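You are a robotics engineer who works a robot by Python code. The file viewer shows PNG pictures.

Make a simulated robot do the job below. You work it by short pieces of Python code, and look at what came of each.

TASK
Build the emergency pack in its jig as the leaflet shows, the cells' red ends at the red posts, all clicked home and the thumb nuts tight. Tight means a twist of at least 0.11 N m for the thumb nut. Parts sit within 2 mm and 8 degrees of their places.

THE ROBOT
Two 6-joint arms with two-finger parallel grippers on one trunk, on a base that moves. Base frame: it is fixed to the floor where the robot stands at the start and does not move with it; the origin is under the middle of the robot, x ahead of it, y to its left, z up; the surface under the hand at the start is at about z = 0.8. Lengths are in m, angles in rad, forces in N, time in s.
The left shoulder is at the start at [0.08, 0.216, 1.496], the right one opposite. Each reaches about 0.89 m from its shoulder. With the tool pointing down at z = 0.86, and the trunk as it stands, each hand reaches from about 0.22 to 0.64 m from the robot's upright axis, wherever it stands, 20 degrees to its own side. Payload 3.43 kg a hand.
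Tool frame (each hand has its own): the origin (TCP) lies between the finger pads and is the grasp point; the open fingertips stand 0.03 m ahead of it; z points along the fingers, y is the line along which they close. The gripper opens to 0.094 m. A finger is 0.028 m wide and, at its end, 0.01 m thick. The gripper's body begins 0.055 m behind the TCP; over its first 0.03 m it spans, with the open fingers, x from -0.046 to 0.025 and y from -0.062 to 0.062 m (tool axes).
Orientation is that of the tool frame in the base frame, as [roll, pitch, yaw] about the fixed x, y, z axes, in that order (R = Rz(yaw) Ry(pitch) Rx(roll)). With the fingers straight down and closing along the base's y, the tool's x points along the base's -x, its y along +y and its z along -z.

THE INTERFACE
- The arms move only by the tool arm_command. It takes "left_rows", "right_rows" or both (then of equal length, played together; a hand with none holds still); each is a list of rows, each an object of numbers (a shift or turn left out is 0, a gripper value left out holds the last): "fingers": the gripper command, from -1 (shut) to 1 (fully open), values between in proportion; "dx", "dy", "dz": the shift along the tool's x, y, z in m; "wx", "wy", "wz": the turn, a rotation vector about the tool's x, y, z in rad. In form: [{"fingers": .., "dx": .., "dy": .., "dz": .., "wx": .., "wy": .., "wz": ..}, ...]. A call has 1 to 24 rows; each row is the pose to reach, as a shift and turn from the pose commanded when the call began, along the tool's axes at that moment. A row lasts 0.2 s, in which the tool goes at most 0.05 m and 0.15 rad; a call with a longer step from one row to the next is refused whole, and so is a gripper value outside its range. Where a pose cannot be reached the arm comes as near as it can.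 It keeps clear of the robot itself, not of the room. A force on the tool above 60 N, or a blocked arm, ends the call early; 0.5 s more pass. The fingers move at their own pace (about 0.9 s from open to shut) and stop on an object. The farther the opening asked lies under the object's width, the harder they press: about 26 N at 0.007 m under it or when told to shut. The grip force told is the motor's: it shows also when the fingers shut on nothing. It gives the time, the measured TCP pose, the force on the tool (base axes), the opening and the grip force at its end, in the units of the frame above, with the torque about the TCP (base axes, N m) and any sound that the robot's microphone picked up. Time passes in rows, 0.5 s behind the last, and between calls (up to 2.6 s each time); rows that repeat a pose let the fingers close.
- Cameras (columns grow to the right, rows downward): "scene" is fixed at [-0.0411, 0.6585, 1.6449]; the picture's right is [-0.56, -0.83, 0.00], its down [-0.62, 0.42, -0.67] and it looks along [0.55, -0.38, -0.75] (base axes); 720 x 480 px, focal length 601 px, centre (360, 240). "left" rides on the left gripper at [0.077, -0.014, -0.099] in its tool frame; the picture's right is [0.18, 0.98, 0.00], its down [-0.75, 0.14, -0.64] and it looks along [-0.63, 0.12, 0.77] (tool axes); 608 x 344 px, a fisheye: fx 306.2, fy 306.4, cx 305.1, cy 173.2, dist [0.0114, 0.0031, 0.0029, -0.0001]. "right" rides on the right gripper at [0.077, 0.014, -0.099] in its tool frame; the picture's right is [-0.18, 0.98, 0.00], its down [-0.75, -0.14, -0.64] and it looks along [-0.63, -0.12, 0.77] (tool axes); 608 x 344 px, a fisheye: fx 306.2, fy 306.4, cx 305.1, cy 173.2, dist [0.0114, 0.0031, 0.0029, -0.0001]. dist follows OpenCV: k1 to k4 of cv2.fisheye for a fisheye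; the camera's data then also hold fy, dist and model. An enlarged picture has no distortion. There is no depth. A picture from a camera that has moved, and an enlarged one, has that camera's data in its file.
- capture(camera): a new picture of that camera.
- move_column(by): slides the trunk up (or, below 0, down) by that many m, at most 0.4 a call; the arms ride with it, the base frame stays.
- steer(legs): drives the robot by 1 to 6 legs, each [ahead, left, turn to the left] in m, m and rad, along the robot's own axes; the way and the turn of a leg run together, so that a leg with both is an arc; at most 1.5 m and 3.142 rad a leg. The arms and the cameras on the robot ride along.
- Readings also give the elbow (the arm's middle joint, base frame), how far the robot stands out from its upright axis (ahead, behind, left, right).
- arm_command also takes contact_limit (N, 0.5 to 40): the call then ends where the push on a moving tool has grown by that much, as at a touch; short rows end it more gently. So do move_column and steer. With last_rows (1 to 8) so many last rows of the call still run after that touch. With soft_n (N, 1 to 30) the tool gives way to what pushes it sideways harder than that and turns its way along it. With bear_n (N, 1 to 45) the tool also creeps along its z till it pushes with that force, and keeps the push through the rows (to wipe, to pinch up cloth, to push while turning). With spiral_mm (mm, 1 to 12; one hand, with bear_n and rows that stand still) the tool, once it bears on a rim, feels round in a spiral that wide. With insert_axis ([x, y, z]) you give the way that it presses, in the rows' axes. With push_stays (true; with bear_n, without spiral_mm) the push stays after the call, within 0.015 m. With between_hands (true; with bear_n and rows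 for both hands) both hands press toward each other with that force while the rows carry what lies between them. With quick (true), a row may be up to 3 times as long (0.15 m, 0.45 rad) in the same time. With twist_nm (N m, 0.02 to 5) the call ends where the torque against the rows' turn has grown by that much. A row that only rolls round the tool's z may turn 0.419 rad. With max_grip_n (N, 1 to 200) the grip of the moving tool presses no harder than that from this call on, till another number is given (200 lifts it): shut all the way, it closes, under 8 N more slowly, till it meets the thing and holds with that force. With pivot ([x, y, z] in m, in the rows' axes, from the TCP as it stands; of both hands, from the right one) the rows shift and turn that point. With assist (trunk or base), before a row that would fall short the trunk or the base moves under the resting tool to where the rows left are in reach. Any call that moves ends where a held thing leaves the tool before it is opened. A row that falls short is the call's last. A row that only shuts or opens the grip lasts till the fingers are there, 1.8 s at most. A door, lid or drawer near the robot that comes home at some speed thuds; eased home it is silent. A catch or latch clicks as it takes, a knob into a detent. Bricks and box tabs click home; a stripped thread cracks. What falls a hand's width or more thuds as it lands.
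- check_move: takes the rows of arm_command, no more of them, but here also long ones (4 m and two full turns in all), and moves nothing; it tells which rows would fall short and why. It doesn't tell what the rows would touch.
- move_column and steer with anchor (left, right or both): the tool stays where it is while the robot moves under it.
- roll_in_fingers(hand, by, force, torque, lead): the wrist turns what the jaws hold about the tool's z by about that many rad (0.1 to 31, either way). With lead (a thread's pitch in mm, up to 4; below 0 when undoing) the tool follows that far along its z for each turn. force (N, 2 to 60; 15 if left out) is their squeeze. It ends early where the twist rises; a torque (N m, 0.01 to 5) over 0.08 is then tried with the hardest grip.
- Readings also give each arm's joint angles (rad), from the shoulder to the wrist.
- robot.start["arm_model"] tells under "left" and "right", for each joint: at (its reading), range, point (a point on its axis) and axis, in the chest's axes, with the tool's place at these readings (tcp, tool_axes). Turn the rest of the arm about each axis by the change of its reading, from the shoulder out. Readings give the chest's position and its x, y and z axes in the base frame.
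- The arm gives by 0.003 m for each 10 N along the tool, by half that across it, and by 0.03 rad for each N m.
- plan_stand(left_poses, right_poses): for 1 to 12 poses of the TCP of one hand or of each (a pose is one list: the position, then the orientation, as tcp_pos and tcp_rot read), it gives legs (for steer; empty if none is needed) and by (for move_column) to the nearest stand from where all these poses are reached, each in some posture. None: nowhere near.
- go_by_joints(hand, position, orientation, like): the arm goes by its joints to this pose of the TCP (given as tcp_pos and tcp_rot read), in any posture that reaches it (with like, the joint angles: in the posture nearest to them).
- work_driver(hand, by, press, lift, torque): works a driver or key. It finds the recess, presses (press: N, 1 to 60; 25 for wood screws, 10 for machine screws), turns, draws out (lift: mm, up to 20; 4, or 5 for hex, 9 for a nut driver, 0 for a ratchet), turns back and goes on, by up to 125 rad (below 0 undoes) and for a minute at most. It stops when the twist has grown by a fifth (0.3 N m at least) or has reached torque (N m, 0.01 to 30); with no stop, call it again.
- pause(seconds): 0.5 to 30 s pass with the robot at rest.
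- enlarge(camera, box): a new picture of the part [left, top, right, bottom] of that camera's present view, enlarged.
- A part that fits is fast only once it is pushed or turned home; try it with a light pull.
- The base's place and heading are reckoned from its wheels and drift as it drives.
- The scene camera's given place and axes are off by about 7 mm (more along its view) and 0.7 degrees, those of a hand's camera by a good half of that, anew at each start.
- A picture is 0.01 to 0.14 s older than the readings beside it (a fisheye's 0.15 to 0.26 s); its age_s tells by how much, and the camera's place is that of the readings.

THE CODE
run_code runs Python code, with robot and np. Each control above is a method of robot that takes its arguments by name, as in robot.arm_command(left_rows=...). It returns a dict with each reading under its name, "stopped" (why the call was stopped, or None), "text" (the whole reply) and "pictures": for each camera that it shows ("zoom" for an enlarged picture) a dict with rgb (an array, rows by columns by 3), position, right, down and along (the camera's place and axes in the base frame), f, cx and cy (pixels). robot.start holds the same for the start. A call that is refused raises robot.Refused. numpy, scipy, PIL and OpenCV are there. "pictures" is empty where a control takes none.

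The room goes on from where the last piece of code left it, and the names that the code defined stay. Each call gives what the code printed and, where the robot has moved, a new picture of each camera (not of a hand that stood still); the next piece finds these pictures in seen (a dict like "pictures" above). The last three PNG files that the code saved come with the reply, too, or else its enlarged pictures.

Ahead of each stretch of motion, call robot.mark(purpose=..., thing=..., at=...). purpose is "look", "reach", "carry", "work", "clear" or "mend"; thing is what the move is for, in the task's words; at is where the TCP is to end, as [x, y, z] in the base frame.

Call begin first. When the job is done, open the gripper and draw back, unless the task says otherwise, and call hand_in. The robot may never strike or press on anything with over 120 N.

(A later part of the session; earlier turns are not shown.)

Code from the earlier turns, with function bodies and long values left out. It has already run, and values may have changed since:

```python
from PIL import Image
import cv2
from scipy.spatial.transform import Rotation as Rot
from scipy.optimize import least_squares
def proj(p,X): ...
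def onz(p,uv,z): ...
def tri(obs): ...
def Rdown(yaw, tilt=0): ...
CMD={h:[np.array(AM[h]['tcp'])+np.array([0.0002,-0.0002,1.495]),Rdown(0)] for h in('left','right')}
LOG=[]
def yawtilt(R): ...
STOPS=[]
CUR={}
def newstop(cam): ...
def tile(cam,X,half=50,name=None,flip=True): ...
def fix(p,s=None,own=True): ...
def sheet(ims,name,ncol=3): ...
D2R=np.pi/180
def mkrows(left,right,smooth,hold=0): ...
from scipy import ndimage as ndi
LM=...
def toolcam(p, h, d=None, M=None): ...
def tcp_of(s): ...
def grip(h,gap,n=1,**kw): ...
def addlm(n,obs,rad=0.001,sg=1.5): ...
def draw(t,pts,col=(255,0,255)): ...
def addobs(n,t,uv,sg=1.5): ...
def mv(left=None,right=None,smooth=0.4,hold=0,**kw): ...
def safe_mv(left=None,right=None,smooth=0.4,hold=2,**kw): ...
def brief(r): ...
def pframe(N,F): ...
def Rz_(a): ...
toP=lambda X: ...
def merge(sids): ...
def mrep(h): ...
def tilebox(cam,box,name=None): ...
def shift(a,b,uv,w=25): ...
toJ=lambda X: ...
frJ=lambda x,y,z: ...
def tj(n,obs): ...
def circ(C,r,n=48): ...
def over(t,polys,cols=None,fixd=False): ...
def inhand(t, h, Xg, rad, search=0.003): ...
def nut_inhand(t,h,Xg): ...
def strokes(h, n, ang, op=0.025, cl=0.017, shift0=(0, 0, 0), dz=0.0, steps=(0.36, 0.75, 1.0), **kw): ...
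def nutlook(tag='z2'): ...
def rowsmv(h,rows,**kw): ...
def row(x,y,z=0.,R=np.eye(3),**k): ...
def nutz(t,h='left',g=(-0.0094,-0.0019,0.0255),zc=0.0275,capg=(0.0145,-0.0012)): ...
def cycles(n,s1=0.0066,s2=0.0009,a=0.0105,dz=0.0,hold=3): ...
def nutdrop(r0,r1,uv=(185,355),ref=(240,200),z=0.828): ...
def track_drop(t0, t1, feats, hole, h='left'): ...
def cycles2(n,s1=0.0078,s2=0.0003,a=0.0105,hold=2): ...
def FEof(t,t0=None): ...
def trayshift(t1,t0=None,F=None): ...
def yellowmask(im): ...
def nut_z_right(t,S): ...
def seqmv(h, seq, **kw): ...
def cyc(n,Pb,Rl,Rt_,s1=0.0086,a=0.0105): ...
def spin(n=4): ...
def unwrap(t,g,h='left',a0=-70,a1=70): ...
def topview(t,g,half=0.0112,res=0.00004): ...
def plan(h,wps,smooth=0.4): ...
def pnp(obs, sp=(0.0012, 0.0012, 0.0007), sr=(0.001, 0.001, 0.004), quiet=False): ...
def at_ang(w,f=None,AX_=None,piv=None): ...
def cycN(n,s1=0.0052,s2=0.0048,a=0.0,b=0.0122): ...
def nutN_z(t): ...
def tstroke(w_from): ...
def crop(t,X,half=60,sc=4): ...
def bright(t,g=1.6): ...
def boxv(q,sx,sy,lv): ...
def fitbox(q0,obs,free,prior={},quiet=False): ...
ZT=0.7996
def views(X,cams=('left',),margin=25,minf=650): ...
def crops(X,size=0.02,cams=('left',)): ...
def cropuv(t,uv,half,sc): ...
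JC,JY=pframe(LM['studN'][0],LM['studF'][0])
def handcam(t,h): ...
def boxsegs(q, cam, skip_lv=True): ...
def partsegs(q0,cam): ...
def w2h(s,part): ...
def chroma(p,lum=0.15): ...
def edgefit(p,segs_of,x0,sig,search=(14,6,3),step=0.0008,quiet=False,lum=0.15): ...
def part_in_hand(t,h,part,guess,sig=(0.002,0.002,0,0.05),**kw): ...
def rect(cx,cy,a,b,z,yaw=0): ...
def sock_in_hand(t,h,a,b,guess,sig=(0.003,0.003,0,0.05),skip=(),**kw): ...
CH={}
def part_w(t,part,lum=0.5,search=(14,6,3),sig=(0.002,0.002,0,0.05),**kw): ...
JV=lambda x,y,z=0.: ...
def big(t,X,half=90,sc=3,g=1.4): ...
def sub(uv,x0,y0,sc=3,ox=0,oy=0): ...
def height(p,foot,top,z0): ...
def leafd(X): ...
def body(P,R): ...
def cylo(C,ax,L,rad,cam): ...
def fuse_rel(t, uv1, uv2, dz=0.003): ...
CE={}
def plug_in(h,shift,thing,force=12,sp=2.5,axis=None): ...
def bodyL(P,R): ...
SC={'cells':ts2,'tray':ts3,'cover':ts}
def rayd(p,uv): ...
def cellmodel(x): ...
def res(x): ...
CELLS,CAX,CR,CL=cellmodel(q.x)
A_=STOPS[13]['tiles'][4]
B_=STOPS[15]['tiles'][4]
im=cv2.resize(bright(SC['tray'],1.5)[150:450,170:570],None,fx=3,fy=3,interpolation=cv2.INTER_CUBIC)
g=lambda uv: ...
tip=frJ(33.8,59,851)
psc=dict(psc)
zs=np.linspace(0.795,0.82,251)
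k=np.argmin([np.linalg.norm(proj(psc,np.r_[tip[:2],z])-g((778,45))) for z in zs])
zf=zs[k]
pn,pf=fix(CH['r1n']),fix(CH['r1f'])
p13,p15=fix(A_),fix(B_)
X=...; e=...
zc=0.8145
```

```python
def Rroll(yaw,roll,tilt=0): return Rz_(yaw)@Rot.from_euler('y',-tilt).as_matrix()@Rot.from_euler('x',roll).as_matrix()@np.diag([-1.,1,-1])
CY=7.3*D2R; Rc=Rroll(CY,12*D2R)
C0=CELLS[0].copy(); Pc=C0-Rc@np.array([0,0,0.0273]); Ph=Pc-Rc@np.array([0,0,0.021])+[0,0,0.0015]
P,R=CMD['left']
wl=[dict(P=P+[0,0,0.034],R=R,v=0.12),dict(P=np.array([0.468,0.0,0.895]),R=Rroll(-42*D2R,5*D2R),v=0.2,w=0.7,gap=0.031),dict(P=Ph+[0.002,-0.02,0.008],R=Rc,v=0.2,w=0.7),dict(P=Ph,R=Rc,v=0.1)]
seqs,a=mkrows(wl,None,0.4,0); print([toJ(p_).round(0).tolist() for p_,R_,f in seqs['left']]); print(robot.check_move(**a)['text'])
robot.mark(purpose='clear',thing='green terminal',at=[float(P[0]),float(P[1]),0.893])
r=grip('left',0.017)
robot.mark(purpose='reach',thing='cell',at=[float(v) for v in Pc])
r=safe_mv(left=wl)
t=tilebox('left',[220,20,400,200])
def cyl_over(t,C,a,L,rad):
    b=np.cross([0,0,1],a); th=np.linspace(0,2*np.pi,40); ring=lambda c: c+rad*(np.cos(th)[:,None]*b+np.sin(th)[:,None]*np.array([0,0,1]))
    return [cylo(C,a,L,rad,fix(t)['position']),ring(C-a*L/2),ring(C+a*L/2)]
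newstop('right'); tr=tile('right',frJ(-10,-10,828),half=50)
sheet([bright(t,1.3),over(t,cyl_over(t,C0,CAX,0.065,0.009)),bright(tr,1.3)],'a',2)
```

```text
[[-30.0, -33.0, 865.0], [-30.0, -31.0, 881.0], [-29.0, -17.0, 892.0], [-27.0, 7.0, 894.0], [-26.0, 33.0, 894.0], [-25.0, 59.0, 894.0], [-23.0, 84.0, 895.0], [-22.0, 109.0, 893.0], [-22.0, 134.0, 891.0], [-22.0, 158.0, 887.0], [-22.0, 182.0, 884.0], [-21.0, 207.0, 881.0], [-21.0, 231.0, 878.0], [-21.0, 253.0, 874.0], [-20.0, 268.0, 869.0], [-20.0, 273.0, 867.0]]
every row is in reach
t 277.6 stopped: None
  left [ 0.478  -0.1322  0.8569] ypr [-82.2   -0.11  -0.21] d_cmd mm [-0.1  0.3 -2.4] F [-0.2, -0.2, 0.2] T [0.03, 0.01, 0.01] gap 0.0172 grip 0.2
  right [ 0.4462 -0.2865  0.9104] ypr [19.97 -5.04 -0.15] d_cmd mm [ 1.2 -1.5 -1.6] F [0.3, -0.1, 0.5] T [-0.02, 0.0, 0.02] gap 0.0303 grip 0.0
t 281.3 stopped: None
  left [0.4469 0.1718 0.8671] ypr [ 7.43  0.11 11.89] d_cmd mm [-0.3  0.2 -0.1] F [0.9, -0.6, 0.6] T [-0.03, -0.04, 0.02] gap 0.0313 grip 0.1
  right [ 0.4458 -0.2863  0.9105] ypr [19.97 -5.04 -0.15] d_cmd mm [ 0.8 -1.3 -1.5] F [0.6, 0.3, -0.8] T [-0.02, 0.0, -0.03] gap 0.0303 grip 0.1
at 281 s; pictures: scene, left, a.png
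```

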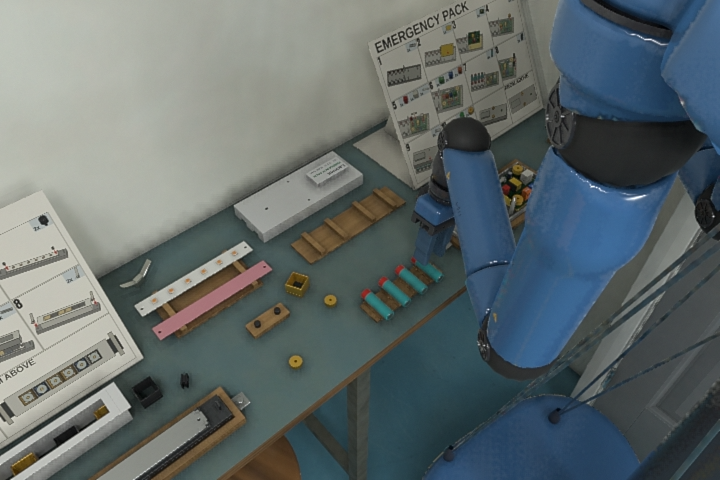

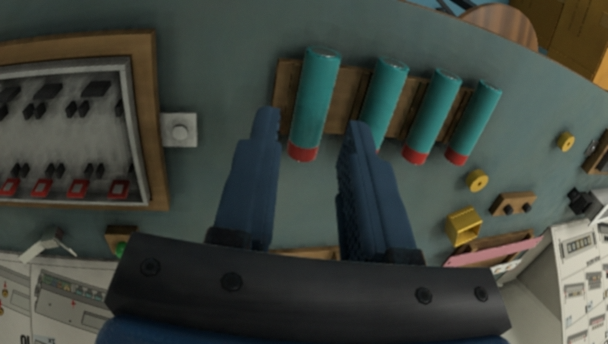

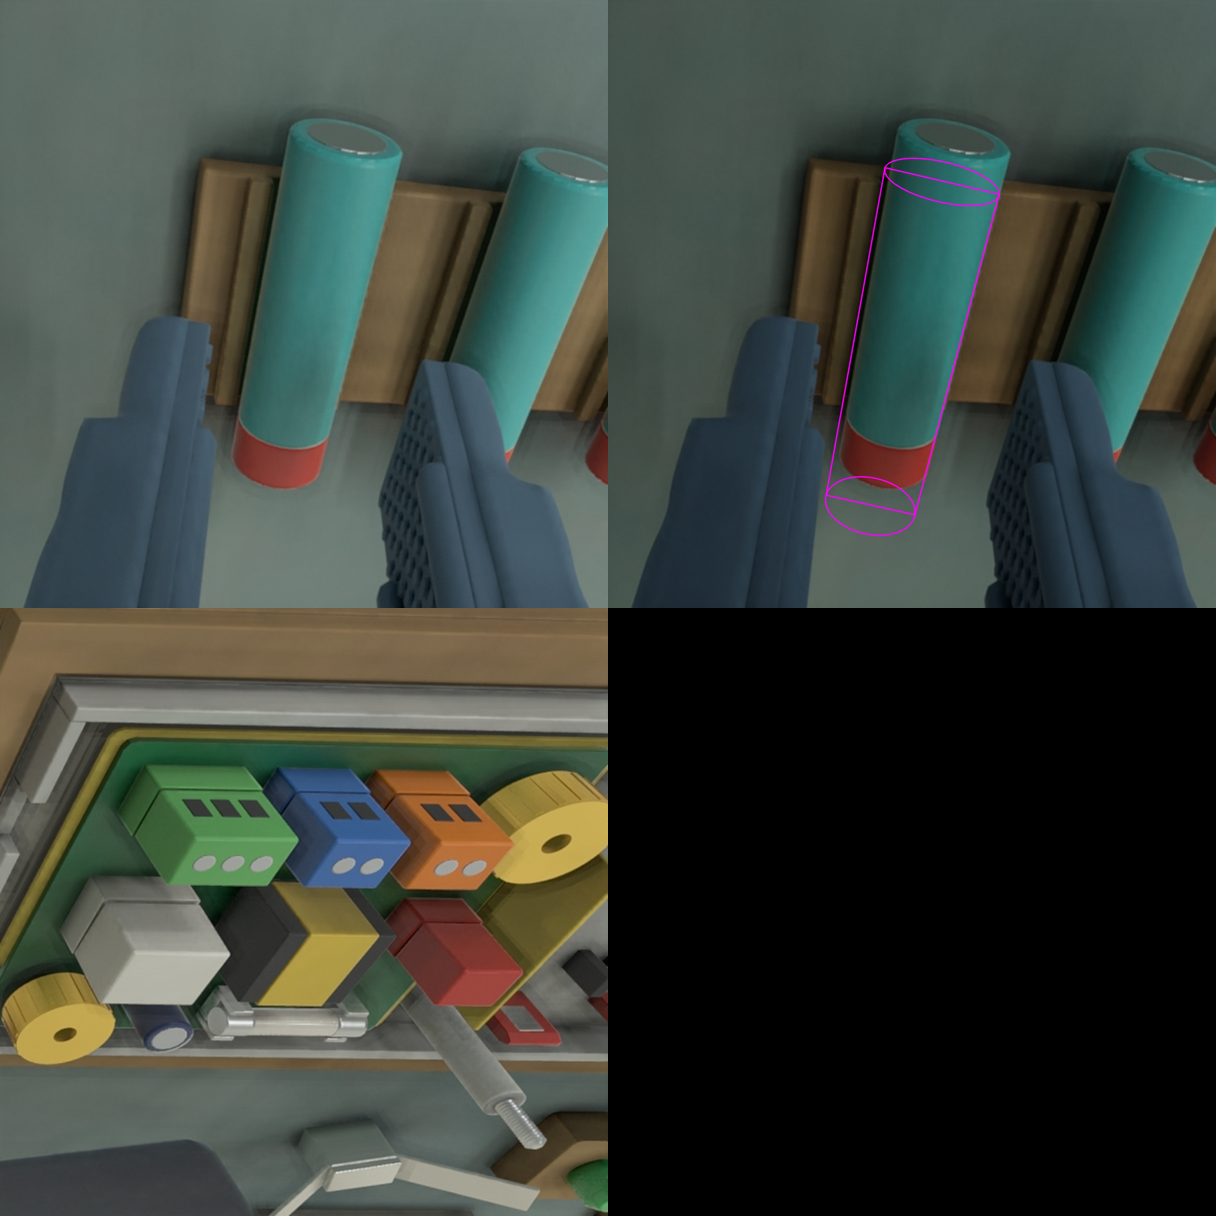

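```python
CE['h0']=tilebox('left',[252,38,382,168]); CE['h0b']=tilebox('left',[365,45,505,185])
CH['l_h0']=tilebox('left',[0,50,170,220]); CH['l_h0b']=tilebox('left',[60,55,160,135]); CH['l_h0c']=tilebox('left',[70,140,160,215])
def cellmask(t):
    im=cv2.GaussianBlur(t['rgb'],(0,0),0.8).astype(float); R_,G_,B_=im[...,0],im[...,1],im[...,2]; S=R_+G_+B_+1
    teal=((G_+B_)/2-R_)/S; red=(R_-G_)/S
    return teal,red
def hull_pts(p,C,a,L,rad):
    b=np.cross([0,0,1],a); b/=np.linalg.norm(b); up=np.cross(a,b); th=np.linspace(0,2*np.pi,90,endpoint=False); ring=np.cos(th)[:,None]*b+np.sin(th)[:,None]*up
    X=np.concatenate([C+sg*a*(L/2-e)+(rad-0.0008+e)*ring for sg in(-1,1) for e in(0,0.0008)]); return proj(p,X)
def sdist(U,pts):
    H=cv2.convexHull(U.astype(np.float32),returnPoints=False)[:,0]; V=U[H]; E=np.roll(V,-1,0)-V; N=np.c_[E[:,1],-E[:,0]]; N/=np.linalg.norm(N,axis=1)[:,None]
    if np.mean(np.sum((V-V.mean(0))*N,1))<0: N=-N
    return np.max(np.einsum('ijk,jk->ij',pts[:,None]-V[None],N),1)
def cell_outline(t,seed):
    teal,red=cellmask(t); m=((teal>0.105)|(red>0.27)).astype(np.uint8); m=cv2.morphologyEx(m,cv2.MORPH_CLOSE,np.ones((7,7),np.uint8)); m=cv2.morphologyEx(m,cv2.MORPH_OPEN,np.ones((5,5),np.uint8))
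    n,lab=cv2.connectedComponents(m); k=lab[seed[1],seed[0]]; c=max(cv2.findContours((lab==k).astype(np.uint8),cv2.RETR_EXTERNAL,cv2.CHAIN_APPROX_NONE)[0],key=len)[:,0]
    return c[::6].astype(float)
obsC=[(0,CE['h0'],cell_outline(CE['h0'],(305,250))),(0,CE['l1a'],cell_outline(CE['l1a'],(300,300))),(1,CE['l1b'],cell_outline(CE['l1b'],(330,140))),(2,CE['h0b'],cell_outline(CE['h0b'],(300,230))),(3,CE['h0b'],cell_outline(CE['h0b'],(490,250)))]
def res(x):
    C,a,rad,L=cellmodel(x); return np.concatenate([sdist(hull_pts(fix(t_),C[k],a,L,rad),o) for k,t_,o in obsC])
q=least_squares(res,[0.438,0.181,0.815,0.13,0.040,0.009,0.065],x_scale=1e-3,loss='cauchy',f_scale=2); print(q.x,np.degrees(q.x[3]),np.median(np.abs(q.fun)))
CELLS,CAX,CR,CL=cellmodel(q.x); ims=[]
for k,t_,o in obsC[:4]:
    im=bright(t_,1.3).copy(); U=hull_pts(fix(t_),CELLS[k],CAX,CL,CR); cv2.polylines(im,[cv2.convexHull(U.astype(np.float32)).round().astype(np.int32)],True,(255,0,255),1)
    for u in o: cv2.circle(im,tuple(u.astype(int)),1,(255,255,0),-1)
    ims.append(im)
sheet(ims,'a',2); sheet([bright(CH[k],1.4) for k in('l_h0','l_h0b','l_h0c')],'b',2)
```

```text
[0.4396 0.1831 0.8141 0.1297 0.0398 0.0085 0.0632] 7.432458123647881 1.9536810262320596
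at 281 s; pictures: a.png, b.png
```

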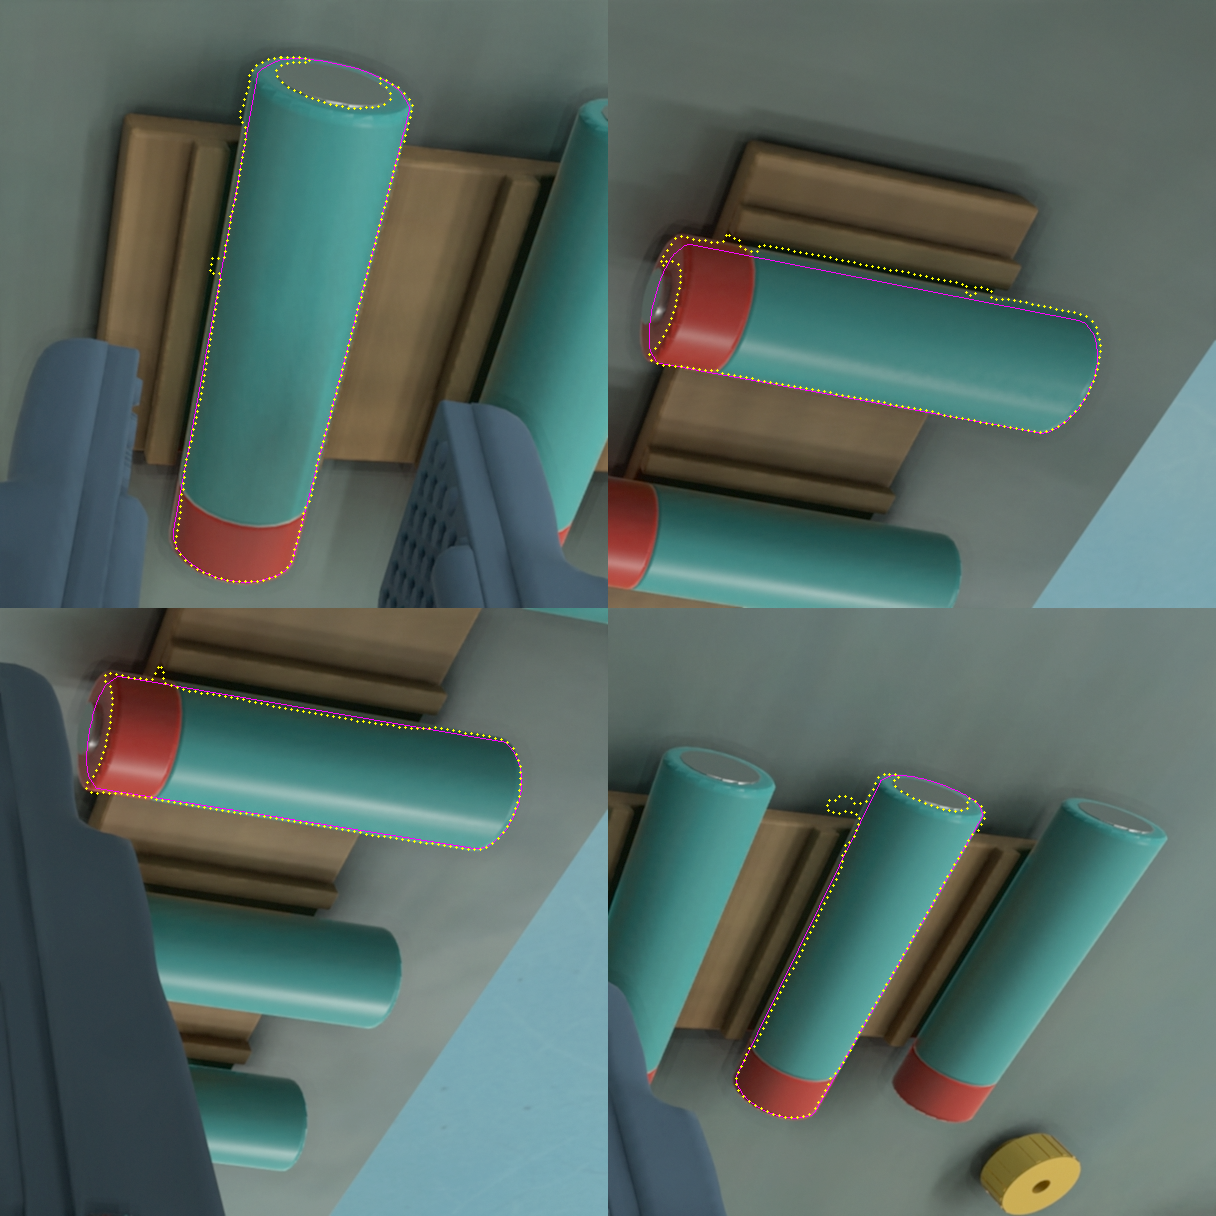

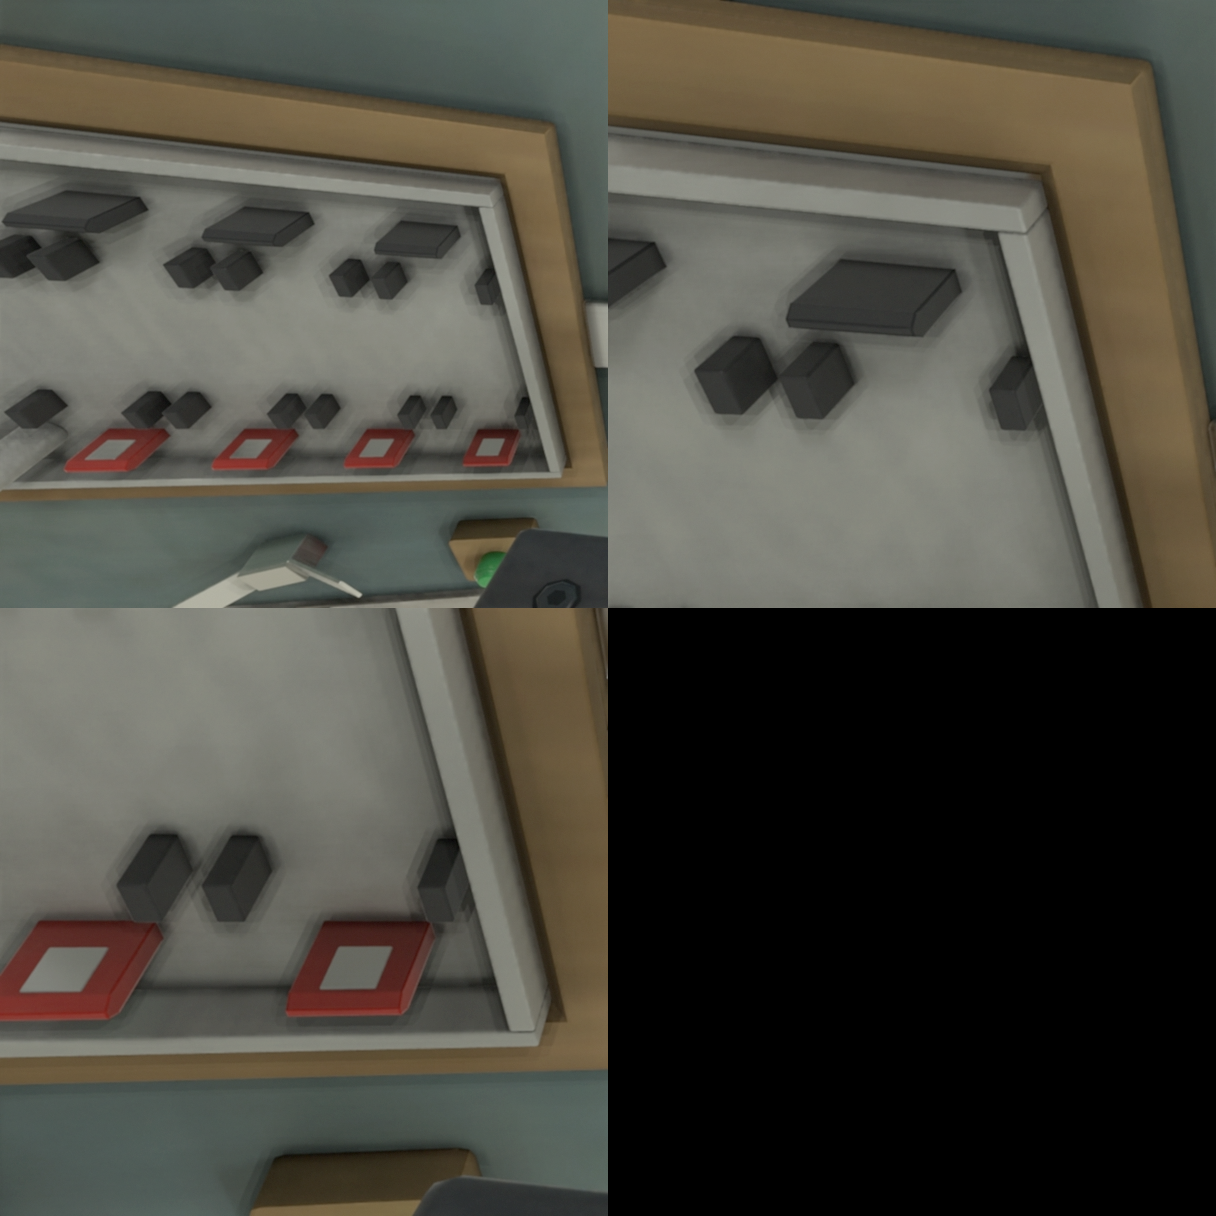

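```python
def contour_of(U,n=120):
    H=cv2.convexHull(U.astype(np.float32),returnPoints=False)[:,0]; V=U[H]; V=np.r_[V,V[:1]]; s_=np.r_[0,np.cumsum(np.linalg.norm(np.diff(V,axis=0),axis=1))]
    u=np.linspace(0,s_[-1],n,endpoint=False); f=lambda u_: np.c_[np.interp(u_%s_[-1],s_,V[:,0]),np.interp(u_%s_[-1],s_,V[:,1])]
    T=f(u+2)-f(u-2); N=np.c_[T[:,1],-T[:,0]]; N/=np.linalg.norm(N,axis=1)[:,None]; return f(u),N
def edge_pts(t,U,S,lum=0.3,gmin=5):
    f=ndi.gaussian_filter(chroma(t,lum)['feat'],(1.0,1.0,0)); P_,N=contour_of(U)
    o=np.arange(-S-1,S+1.01,0.5); C=P_[:,None]+o[None,:,None]*N[:,None]
    V=np.stack([ndi.map_coordinates(f[...,k],[C[...,1],C[...,0]],order=1,mode='nearest') for k in range(3)],-1)
    G=np.linalg.norm(V[:,4:]-V[:,:-4],axis=-1); oo=o[2:-2]; k=np.argmax(G*np.exp(-0.5*(oo/(1.5*S))**2),1); g=G[np.arange(len(k)),k]
    Q=P_+oo[k][:,None]*N; ok=(g>gmin)&(Q.min(1)>3)&(Q.max(1)<604); return Q[ok]
views=[(0,CE['h0']),(0,CE['l1a']),(1,CE['l1b']),(2,CE['h0b']),(3,CE['h0b'])]
def shifted(t_,d):
    p=dict(fix(t_)); p['position']=p['position']+d; return p
x=np.r_[q.x,0,0,0]; x[5]=0.009
def cam_of(t_,x): return shifted(t_,x[7:10]) if t_['stop']==CE['l1a']['stop'] else fix(t_)
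for S in(12,6,4):
    C,a,rad,L=cellmodel(x[:7]); O=[edge_pts(t_,hull_pts(cam_of(t_,x),C[k],a,L,rad),S) for k,t_ in views]
    def res(x):
        C,a,rad,L=cellmodel(x[:7]); return np.r_[np.concatenate([sdist(hull_pts(cam_of(t_,x),C[k],a,L,rad),o) for (k,t_),o in zip(views,O)]),x[7:]/0.0003]
    q2=least_squares(res,x,x_scale=1e-3,loss='cauchy',f_scale=1.5); x=q2.x; print(np.round(x*1000,2),np.median(np.abs(q2.fun)))
CELLS,CAX,CR,CL=cellmodel(x[:7]); ims=[]
for (k,t_),o in list(zip(views,O))[:2]:
    im=bright(t_,1.3).copy(); U=hull_pts(cam_of(t_,x),CELLS[k],CAX,CL,CR); cv2.polylines(im,[cv2.convexHull(U.astype(np.float32)).round().astype(np.int32)],True,(255,0,255),1)
    for u in o: cv2.circle(im,tuple(u.astype(int)),1,(255,255,0),-1)
    ims.append(im)
tk=tilebox('left',[268,50,308,80]); ims.append(bright(tk,1.6))
sheet(ims,'a',2)
p=fix(CH['l_h0b']); print('jig corner',height(p,(545,62),(523,82),ZT)); 
X,e=tri([(fix(CE['h0']),(128,124)),(cam_of(CE['l1a'],x),(428,207))]); print('rack corner',X,e)
```

```text
[440.53 183.71 811.92 129.23  40.27   9.08  63.99   0.01   1.13  -2.09] 0.32765566732015117
[440.58 183.75 811.82 129.31  40.3    9.08  64.07   0.01   1.16  -2.14] 0.43927302650730793
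[440.59 183.76 811.8  129.42  40.31   9.08  64.09   0.01   1.17  -2.15] 0.4623600123903202
jig corner (array([0.4164, 0.0957, 0.7996]), np.float64(0.80965), np.float64(3.58824677854012))
rack corner [0.422  0.1612 0.8014] [array([1.2, 0.3]), array([ 0.5, -1. ])]
at 281 s; pictures: a.png
```

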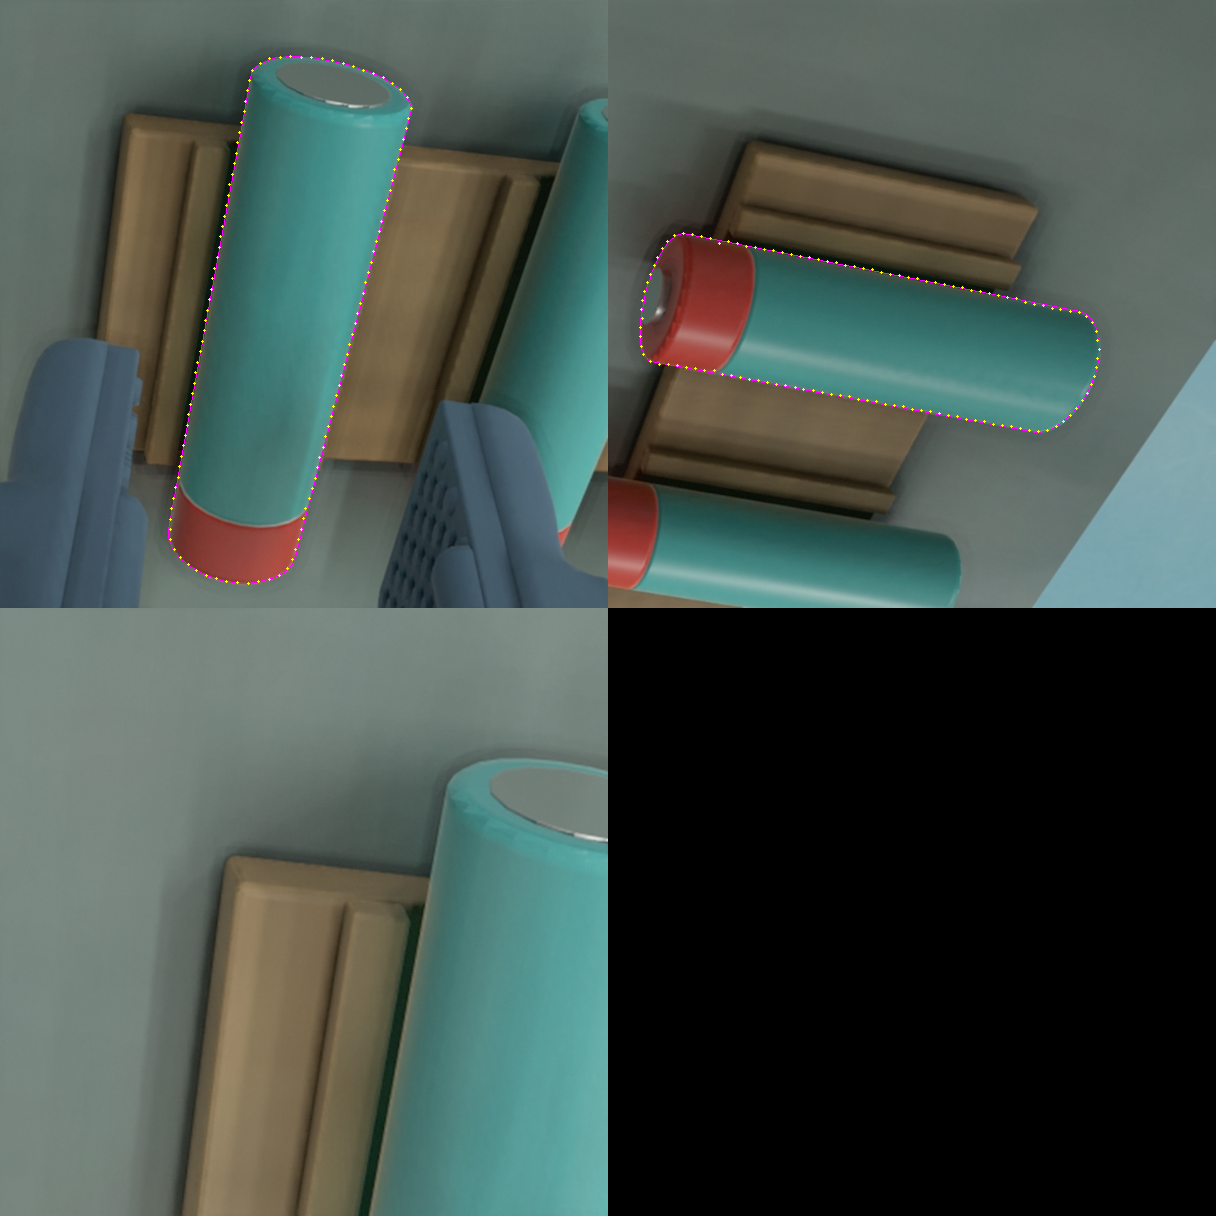

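```python
def fit_cell(t,p,C,yaw,pitch=0,free=(1,1,1,1,0),Ss=(14,6,4),rad=0.009,L=0.0636):
    x=np.array([*C,yaw,pitch]); fr=np.array(free,bool)
    def U(x): a=np.array([np.cos(x[3])*np.cos(x[4]),np.sin(x[3])*np.cos(x[4]),np.sin(x[4])]); return hull_pts(p,x[:3],a,L,rad)
    for S in Ss:
        o=edge_pts(t,U(x),S)
        def res(y): z=x.copy(); z[fr]=y; return sdist(U(z),o)
        q=least_squares(res,x[fr],x_scale=1e-3,loss='cauchy',f_scale=1.5); x[fr]=q.x
    im=bright(t,1.3).copy(); cv2.polylines(im,[cv2.convexHull(U(x).astype(np.float32)).round().astype(np.int32)],True,(255,0,255),1)
    print('cell',np.round(x[:3]*1000,2),np.round(x[3:]/D2R,2),'med',np.median(np.abs(q.fun)).round(2)); return x,im
xc,im=fit_cell(CE['h0'],fix(CE['h0']),CELLS[0],0.1294,Ss=(5,4))
Pt,Rt=tcp_of(CUR['left']); print(Pt,'cell in tool',Rt.T@(xc[:3]-Pt)*1000)
p=fix(CH['l_h0b']); p2=fix(CH['l_h0c']); psc=fix(SC['tray']); psc=dict(psc); e=proj(psc,tip)-np.array([443.5,88.5]); psc['cx']-=e[0]; psc['cy']-=e[1]
for zf in(0.807,0.8084):
    print(zf,'black outer foot',[toJ(onz(p,uv,zf)) for uv in[(232,260),(347,269),(353,290)]],'red inner foot',[toJ(onz(p2,uv,zf)) for uv in[(322,314),(432,315)]])
    print(height(p,(347,269),(307,321),zf)[1:],height(p2,(322,314),(293,384),zf)[1:],height(p2,(322,314),(321,381),zf)[1:])
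for name,obs in(('n4a',[(p,(193,398)),(psc,g((611,564)))]),('n4b',[(p,(401,410)),(psc,g((500,648)))]),('f4a',[(p2,(225,297)),(psc,g((362,380)))]),('f4b',[(p2,(435,295)),(psc,g((250,461)))]),('wallNL',[(p,(418,233)),(psc,g((612,792)))]),('wallFL',[(p2,(537,438)),(psc,g((70,385)))]),('plate',[(p2,(356,360)),(psc,g((247,385)))])):
    X,e=tri(obs); print(name,toJ(X),e)
```

```text
cell [440.07 183.31 812.92] [7.4 0. ] med 0.09
[0.4469 0.1728 0.8656] cell in tool [ 5.3086  0.1759 53.9312]
0.807 black outer foot [array([-35.73, 164.8 , 807.  ]), array([-35.88, 176.77, 807.  ]), array([-33.19, 176.72, 807.  ])] red inner foot [array([ 33.34, 164.43, 807.  ]), array([ 33.54, 176.74, 807.  ])]
(np.float64(0.82115), np.float64(4.932254524746484)) (np.float64(0.8192), np.float64(4.355418385639779)) (np.float64(0.8169000000000001), np.float64(28.258608262379834))
0.8084 black outer foot [array([-36.36, 165.49, 808.4 ]), array([-36.5 , 177.35, 808.4 ]), array([-33.84, 177.31, 808.4 ])] red inner foot [array([ 32.06, 165.13, 808.4 ]), array([ 32.26, 177.32, 808.4 ])]
(np.float64(0.8224), np.float64(4.932648991431504)) (np.float64(0.82045), np.float64(4.357821241068503)) (np.float64(0.8182), np.float64(28.2585568798291))
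n4a [-25.71 164.41 825.48] [array([-2.6, 11. ]), array([1.2, 3.1])]
n4b [-25.02 184.61 824.07] [array([-1.2,  9.7]), array([1.4, 2.7])]
f4a [ 20.75 160.32 819.79] [array([-12. ,  11.3]), array([-0.7,  4.2])]
f4b [ 20.64 181.7  819.62] [array([-8.4, 11.6]), array([-0. ,  4.1])]
wallNL [-48.7  191.66 823.96] [array([-1.3, -4.5]), array([-0.9, -0.8])]
wallFL [ 46.64 188.24 818.53] [array([-7.2,  8.9]), array([-0.4,  3.5])]
plate [ 30.88 171.29 819.33] [array([-7.3,  7.7]), array([-0.4,  2.9])]
at 281 s; pictures: none, as the robot has not moved
```

```python
for z in(0.815,0.816,0.817): print(z,toJ(onz(p,(418,233),z)),toJ(onz(p2,(537,438),z)),toJ(onz(p,(391,233),z)))
ct=Rt.T@(xc[:3]-Pt); P,R=CMD['left']
r=mv(left=[dict(P=P+R@(ct-[0.0007,0,0.0275]),R=R,v=0.05)],hold=1)
r=grip('left',0,max_grip_n=18); newstop('left')
t=tilebox('left',[245,45,385,185]); Pt,Rt=tcp_of(CUR['left'])
xc,im=fit_cell(t,fix(t),Pt+Rt@np.array([0.0007,0,0.0275]),0.1294,Ss=(10,5,4)); CIN=Rt.T@(xc[:3]-Pt); print('in tool',CIN*1000)
sheet([im],'a',2)
```

```text
0.815 [-44.57 188.49 815.  ] [ 48.74 188.1  815.  ] [-44.26 185.7  815.  ]
0.816 [-44.98 188.85 816.  ] [ 47.67 188.46 816.  ] [-44.67 186.07 816.  ]
0.817 [-45.39 189.2  817.  ] [ 46.59 188.82 817.  ] [-45.08 186.45 817.  ]
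t 282.6 stopped: None
  left [0.4424 0.1768 0.8397] ypr [ 7.37  0.06 11.89] d_cmd mm [ 0.5  0.1 -1.7] F [2.1, -0.4, 2.5] T [-0.02, -0.1, -0.02] gap 0.0313 grip 0.0
  right [ 0.4458 -0.2863  0.9105] ypr [19.97 -5.04 -0.15] d_cmd mm [ 0.8 -1.3 -1.5] F [-0.3, -0.5, 0.4] T [-0.01, -0.01, 0.02] gap 0.0303 grip 0.1
t 287.4 stopped: None
  left [0.4435 0.172  0.8394] ypr [ 7.31  0.11 10.75] d_cmd mm [ 1.6 -4.7 -2. ] F [1.4, -14.4, 0.3] T [-0.42, -0.02, -0.09] gap 0.0173 grip 14.1
  right [ 0.4457 -0.286   0.9093] ypr [19.97 -5.04 -0.03] d_cmd mm [ 0.7 -1.  -2.7] F [0.5, -0.1, -0.3] T [-0.01, 0.0, 0.02] gap 0.0303 grip 0.1
cell [441.48 177.05 816.13] [7.36 0.  ] med 0.34
in tool [ 1.0211  0.0076 23.2465]
at 287 s; pictures: scene, left, a.png
```

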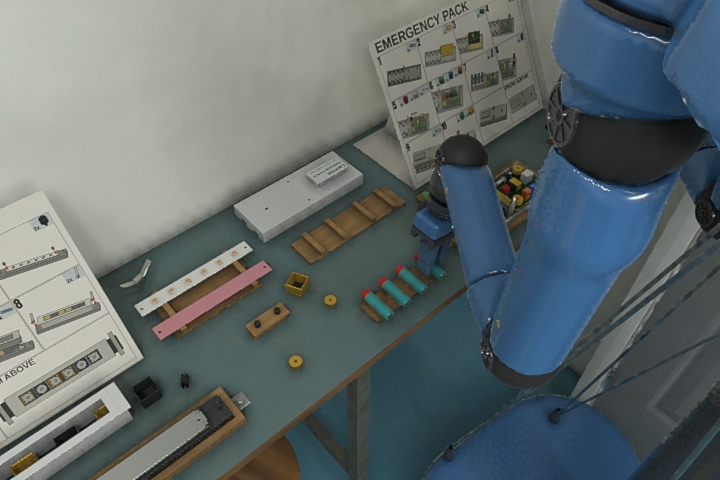

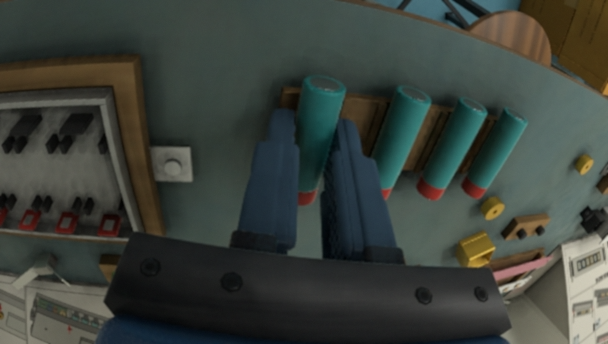

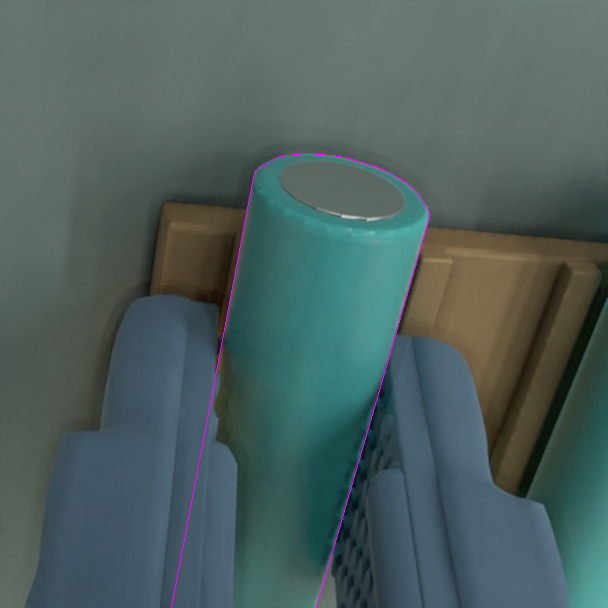

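```python
P,R=CMD['left']; Rh=Rdown(JY)
CIN=np.array([0.0010,0,0.0232])
HY=[79.8,109.8,139.8,169.8]
Sc=frJ(-0.7,HY[0],816.2); Ph=Sc+[0,0,0.020]-Rh@CIN+[0,0,0.001]
robot.mark(purpose='carry',thing='cell',at=[float(v) for v in Ph-[0,0,0.021]])
wl=[dict(P=P+[0.001,-0.004,0.002],R=R,v=0.025),dict(P=P+[0.002,-0.006,0.024],R=R,v=0.08),dict(P=Ph+[-0.003,0.025,0.007],R=Rh,v=0.16),dict(P=Ph,R=Rh,v=0.08)]
seqs,a=mkrows(wl,None,0.4,0); print([toJ(p_+R_@CIN).round(0).tolist() for p_,R_,f in seqs['left']])
r=safe_mv(left=wl)
t=tilebox('left',[245,25,395,175]); Pt,Rt=tcp_of(CUR['left'])
xc,im=fit_cell(t,fix(t),Pt+Rt@CIN,JY,Ss=(10,5,4),free=(1,1,1,1,1)); print('in tool',Rt.T@(xc[:3]-Pt)*1000,toJ(xc[:3]),yawtilt(Rt))
def holder(y): return [rect(sx*22,y+sy*11,2.85,1.35,817.2) for sx in(-1,1) for sy in(-1,1)]+[rect(sx*34.6,y,1.3,6,807) for sx in(-1,1)]
sheet([im,over(t,holder(HY[0])+holder(HY[1]))],'a',2)
```

```text
[[-26.0, 282.0, 819.0], [-25.0, 280.0, 824.0], [-25.0, 275.0, 834.0], [-22.0, 260.0, 842.0], [-18.0, 232.0, 843.0], [-14.0, 201.0, 843.0], [-10.0, 171.0, 844.0], [-5.0, 140.0, 844.0], [-2.0, 113.0, 843.0], [-1.0, 93.0, 841.0], [-1.0, 83.0, 838.0], [-1.0, 80.0, 837.0]]
t 290.3 stopped: None
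  left [ 0.4937 -0.0162  0.8592] ypr [ 7.65  0.06 -0.49] d_cmd mm [ 0.7  0.6 -1.2] F [0.8, -0.3, -1.2] T [0.0, 0.04, -0.01] gap 0.0169 grip 13.4
  right [ 0.444  -0.2852  0.9106] ypr [19.97 -5.04 -0.15] d_cmd mm [-1.  -0.2 -1.4] F [0.5, -0.7, 0.1] T [0.03, 0.03, -0.01] gap 0.0303 grip 0.0
cell [494.13 -17.03 836.19] [ 5.91 10.03] med 0.54
in tool [ 0.5786 -0.1279 22.3787] [  1.42  79.38 836.19] [ 7.674  0.001 -0.368]
at 290 s; pictures: scene, left, a.png
```

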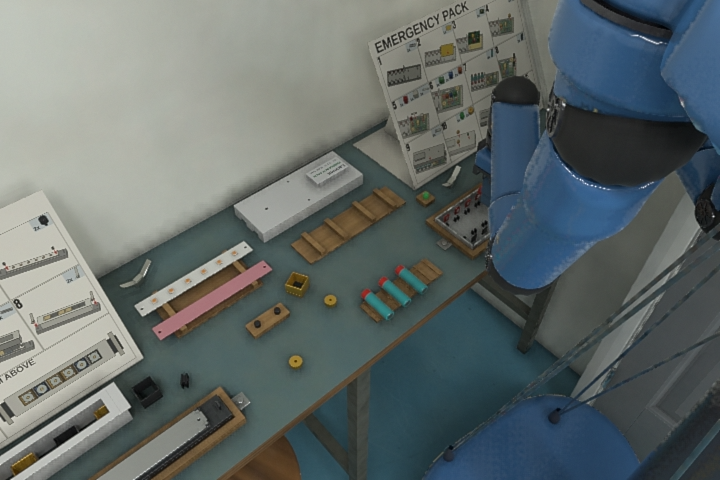

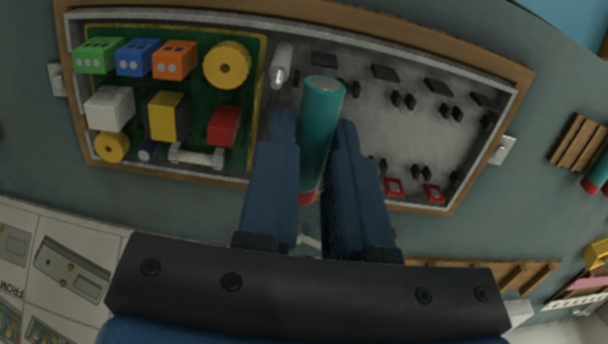

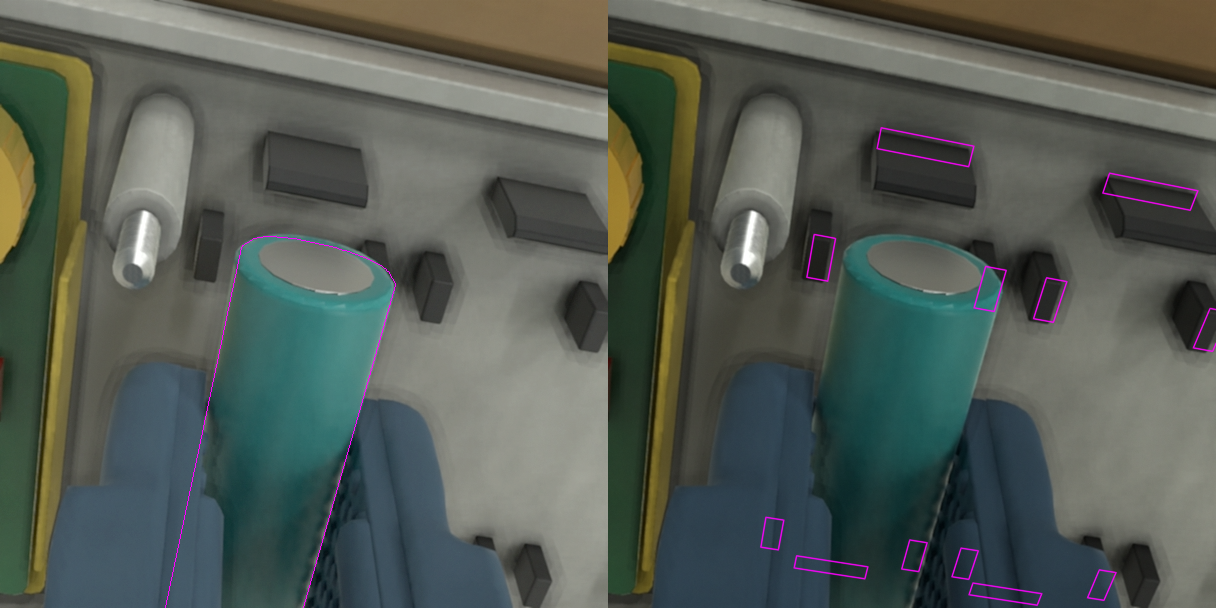

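```python
t2=tilebox('left',[240,65,390,215])
xc,im=fit_cell(t2,fix(t2),Pt+Rt@CIN,JY,Ss=(8,5,4),free=(1,1,1,1,1)); print('in tool',Rt.T@(xc[:3]-Pt)*1000,toJ(xc[:3]))
xc,im2=fit_cell(t2,fix(t2),Pt+Rt@CIN,JY,Ss=(8,5,4)); print('in tool',Rt.T@(xc[:3]-Pt)*1000,toJ(xc[:3]))
p=fix(t)
print('post foot',[toJ(onz(p,uv,0.807)) for uv in[(269,131),(361,149),(499,177),(587,194)]])
for z in(0.820,0.821): print('post top',[toJ(onz(p,uv,z)) for uv in[(265,191),(365,207)]])
print('clips',[toJ(onz(p,uv,0.8172)) for uv in[(208,259),(435,301)]]); print('pillar',toJ(onz(p,(132,274),0.851)))
sheet([im,im2],'a',2)
```

```text
cell [494.39 -16.55 833.83] [7.24 2.37] med 0.42
in tool [ 0.2614  0.3272 24.7383] [  1.73  79.82 833.83]
cell [493.69 -16.92 835.31] [7.7 0. ] med 0.55
in tool [ 1.0021  0.0513 23.2523] [  0.99  79.55 835.31]
post foot [array([-35.37,  73.42, 807.  ]), array([-35.4 ,  85.36, 807.  ]), array([-35.33, 103.73, 807.  ]), array([-35.38, 115.68, 807.  ])]
post top [array([-32.44,  73.43, 820.  ]), array([-32.82,  85.57, 820.  ])]
post top [array([-32.79,  73.35, 821.  ]), array([-33.16,  85.4 , 821.  ])]
clips [array([-21.71,  68.26, 817.2 ]), array([-21.69,  98.02, 817.2 ])]
pillar [-33.14  60.13 851.  ]
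at 290 s; pictures: a.png
```

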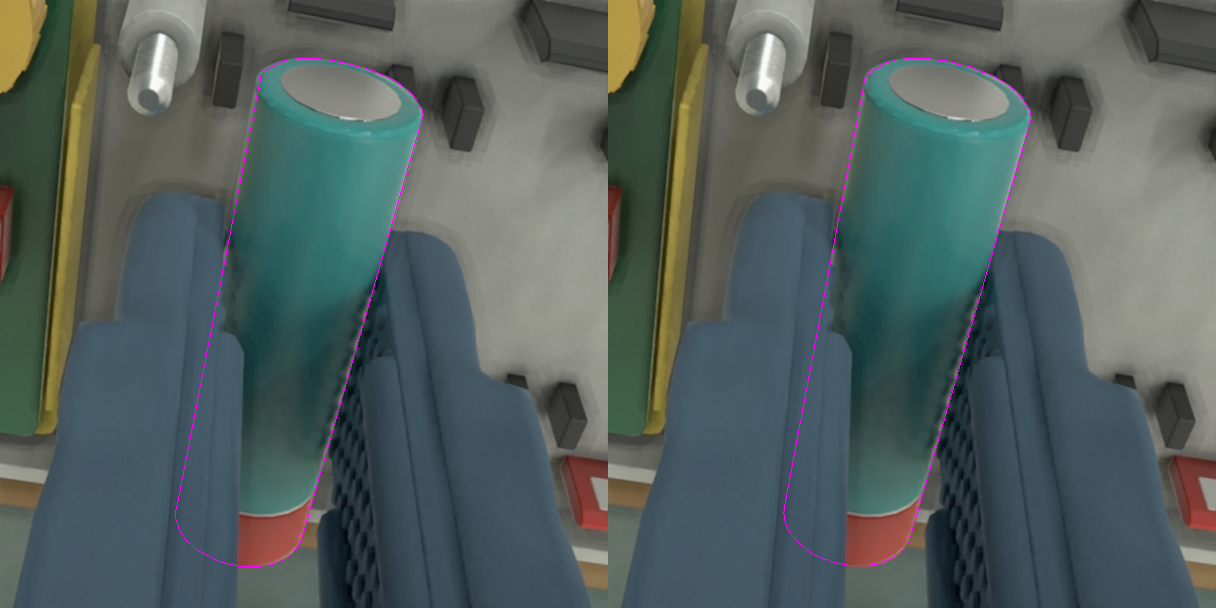

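```python
def lower(h,shift,zs,limit,thing):
    P,R=CMD[h]
    robot.mark(purpose='work',thing=thing,at=[float(v) for v in P+shift-[0,0,(zs[-1]-3)/1000]])
    rows=[row(*(shift+[0,0,-z/1000]),R=R.T) for z in zs]
    r=rowsmv(h,rows,contact_limit=limit); 
    if r['stopped']: CMD[h][1]=R
    newstop(h); return r
r=lower('left',JV(-1.2,-0.15),[2,5,8,12,15.5,18,20,21.5,23],6,'cell')
t=tilebox('left',[245,45,395,195]); sheet([bright(t,1.4)],'a',2)
```

```text
t 292.2 stopped: stopped in row 7 (left hand): the force on the tool changed by as much as was asked; the commanded pose now lies on the row's line, as far along as the tool got
  left [ 0.4918 -0.0181  0.8443] ypr [ 7.6   0.06 -0.26] d_cmd mm [0. 0. 0.] F [0.8, -0.1, -1.7] T [-0.02, -0.04, -0.04] gap 0.0169 grip 14.0
  right [ 0.4441 -0.2852  0.9105] ypr [19.97 -5.04 -0.15] d_cmd mm [-0.9 -0.2 -1.5] F [-0.1, 0.0, -0.4] T [-0.02, 0.01, 0.01] gap 0.0303 grip 0.0
at 292 s; pictures: scene, left, a.png
```

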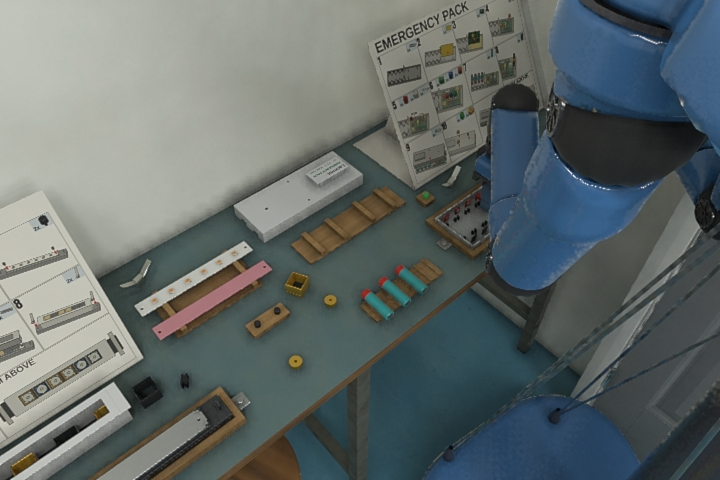

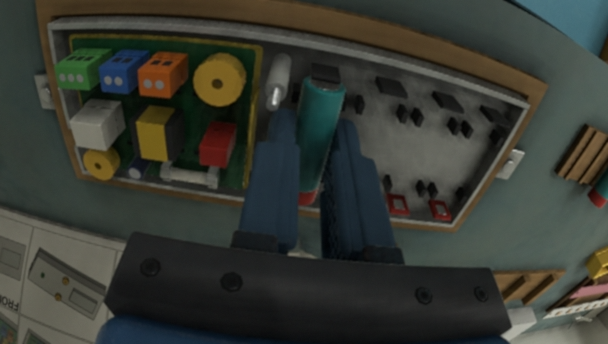

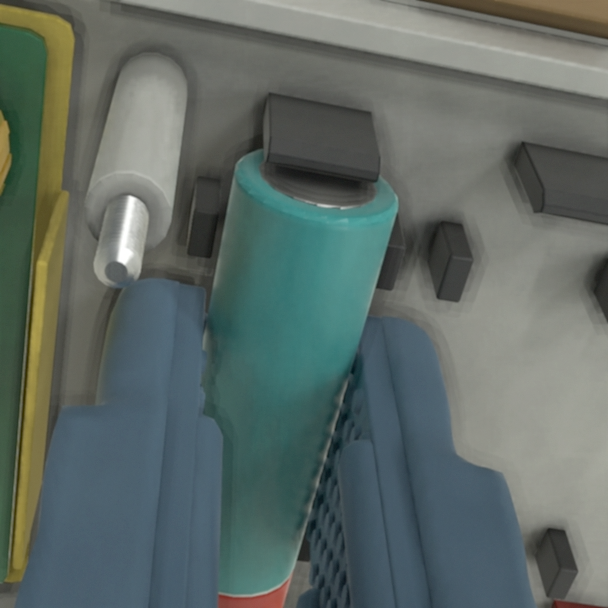

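```python
Pt,Rt=tcp_of(CUR['left']); p=fix(t)
xc,im2=fit_cell(t,p,Pt+Rt@CIN,JY,Ss=(6,4)); print('in tool',Rt.T@(xc[:3]-Pt)*1000,toJ(xc[:3]),toJ(Pt+Rt@CIN))
print('post foot',[toJ(onz(p,uv,0.807)) for uv in[(270,93),(371,112),(522,142)]])
print('clips',[toJ(onz(p,uv,0.8172)) for uv in[(202,234),(452,278)]]); print('pillar',toJ(onz(p,(117,271),0.851)))
print('flap',[toJ(onz(p,uv,0.8315)) for uv in[(65,195),(25,570)]])
q=toolcam(t,'left'); d=rayd(q,(62,408)); o=q['position']; print('finger shoulder',[np.round((o+d*(xx-o[0])/d[0])*1000,1) for xx in(0.012,0.014)])
print(LOG[-1]['left_joint angles'],LOG[-2]['left_joint angles'])
```

```text
cell [491.21 -16.02 821.38] [7.71 0.  ] med 0.32
in tool [ 1.1389  0.0066 23.1662] [ -1.35  80.77 821.38] [ -1.21  80.76 821.35]
post foot [array([-36.13,  74.95, 807.  ]), array([-36.18,  86.82, 807.  ]), array([-36.07, 105.06, 807.  ])]
clips [array([-22.5,  69.7, 817.2]), array([-22.54,  99.37, 817.2 ])]
pillar [-34.13  61.76 851.  ]
flap [array([-30.94,  55.14, 831.5 ]), array([ 20.08,  54.46, 831.5 ])]
finger shoulder [array([ 12. , -23.2,   3.8]), array([ 14., -23.,   1.])]
[-0.716, 0.279, 0.0, 1.461, 0.003, -1.735, 0.848] [-0.714, 0.284, 0.0, 1.496, 0.003, -1.777, 0.845]
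at 292 s; pictures: none, as the robot has not moved
```

```python
R=CMD['left'][1]
r=rowsmv('left',[row(0,0,0)]*5,bear_n=12)
CMD['left']=[np.array(r['left_tcp_pos']),R]; newstop('left')
t=tilebox('left',[245,45,395,195]); sheet([bright(t,1.4)],'a',2)
```

```text
t 293.4 stopped: None
  left [ 0.4928 -0.0177  0.8403] ypr [ 7.54 -0.11 -0.55] d_cmd mm [ 1.   0.4 -4. ] F [-1.1, 1.6, 10.9] T [0.02, 0.03, -0.05] gap 0.0169 grip 13.6
  right [ 0.4454 -0.2856  0.9106] ypr [19.97 -5.16 -0.26] d_cmd mm [ 0.4 -0.6 -1.4] F [0.4, -0.2, -0.3] T [-0.02, -0.02, -0.01] gap 0.0303 grip 0.1
   | heard: snap
   mean force, tool axes [-0.65  0.16 -6.43]
at 293 s; pictures: scene, left, a.png
```

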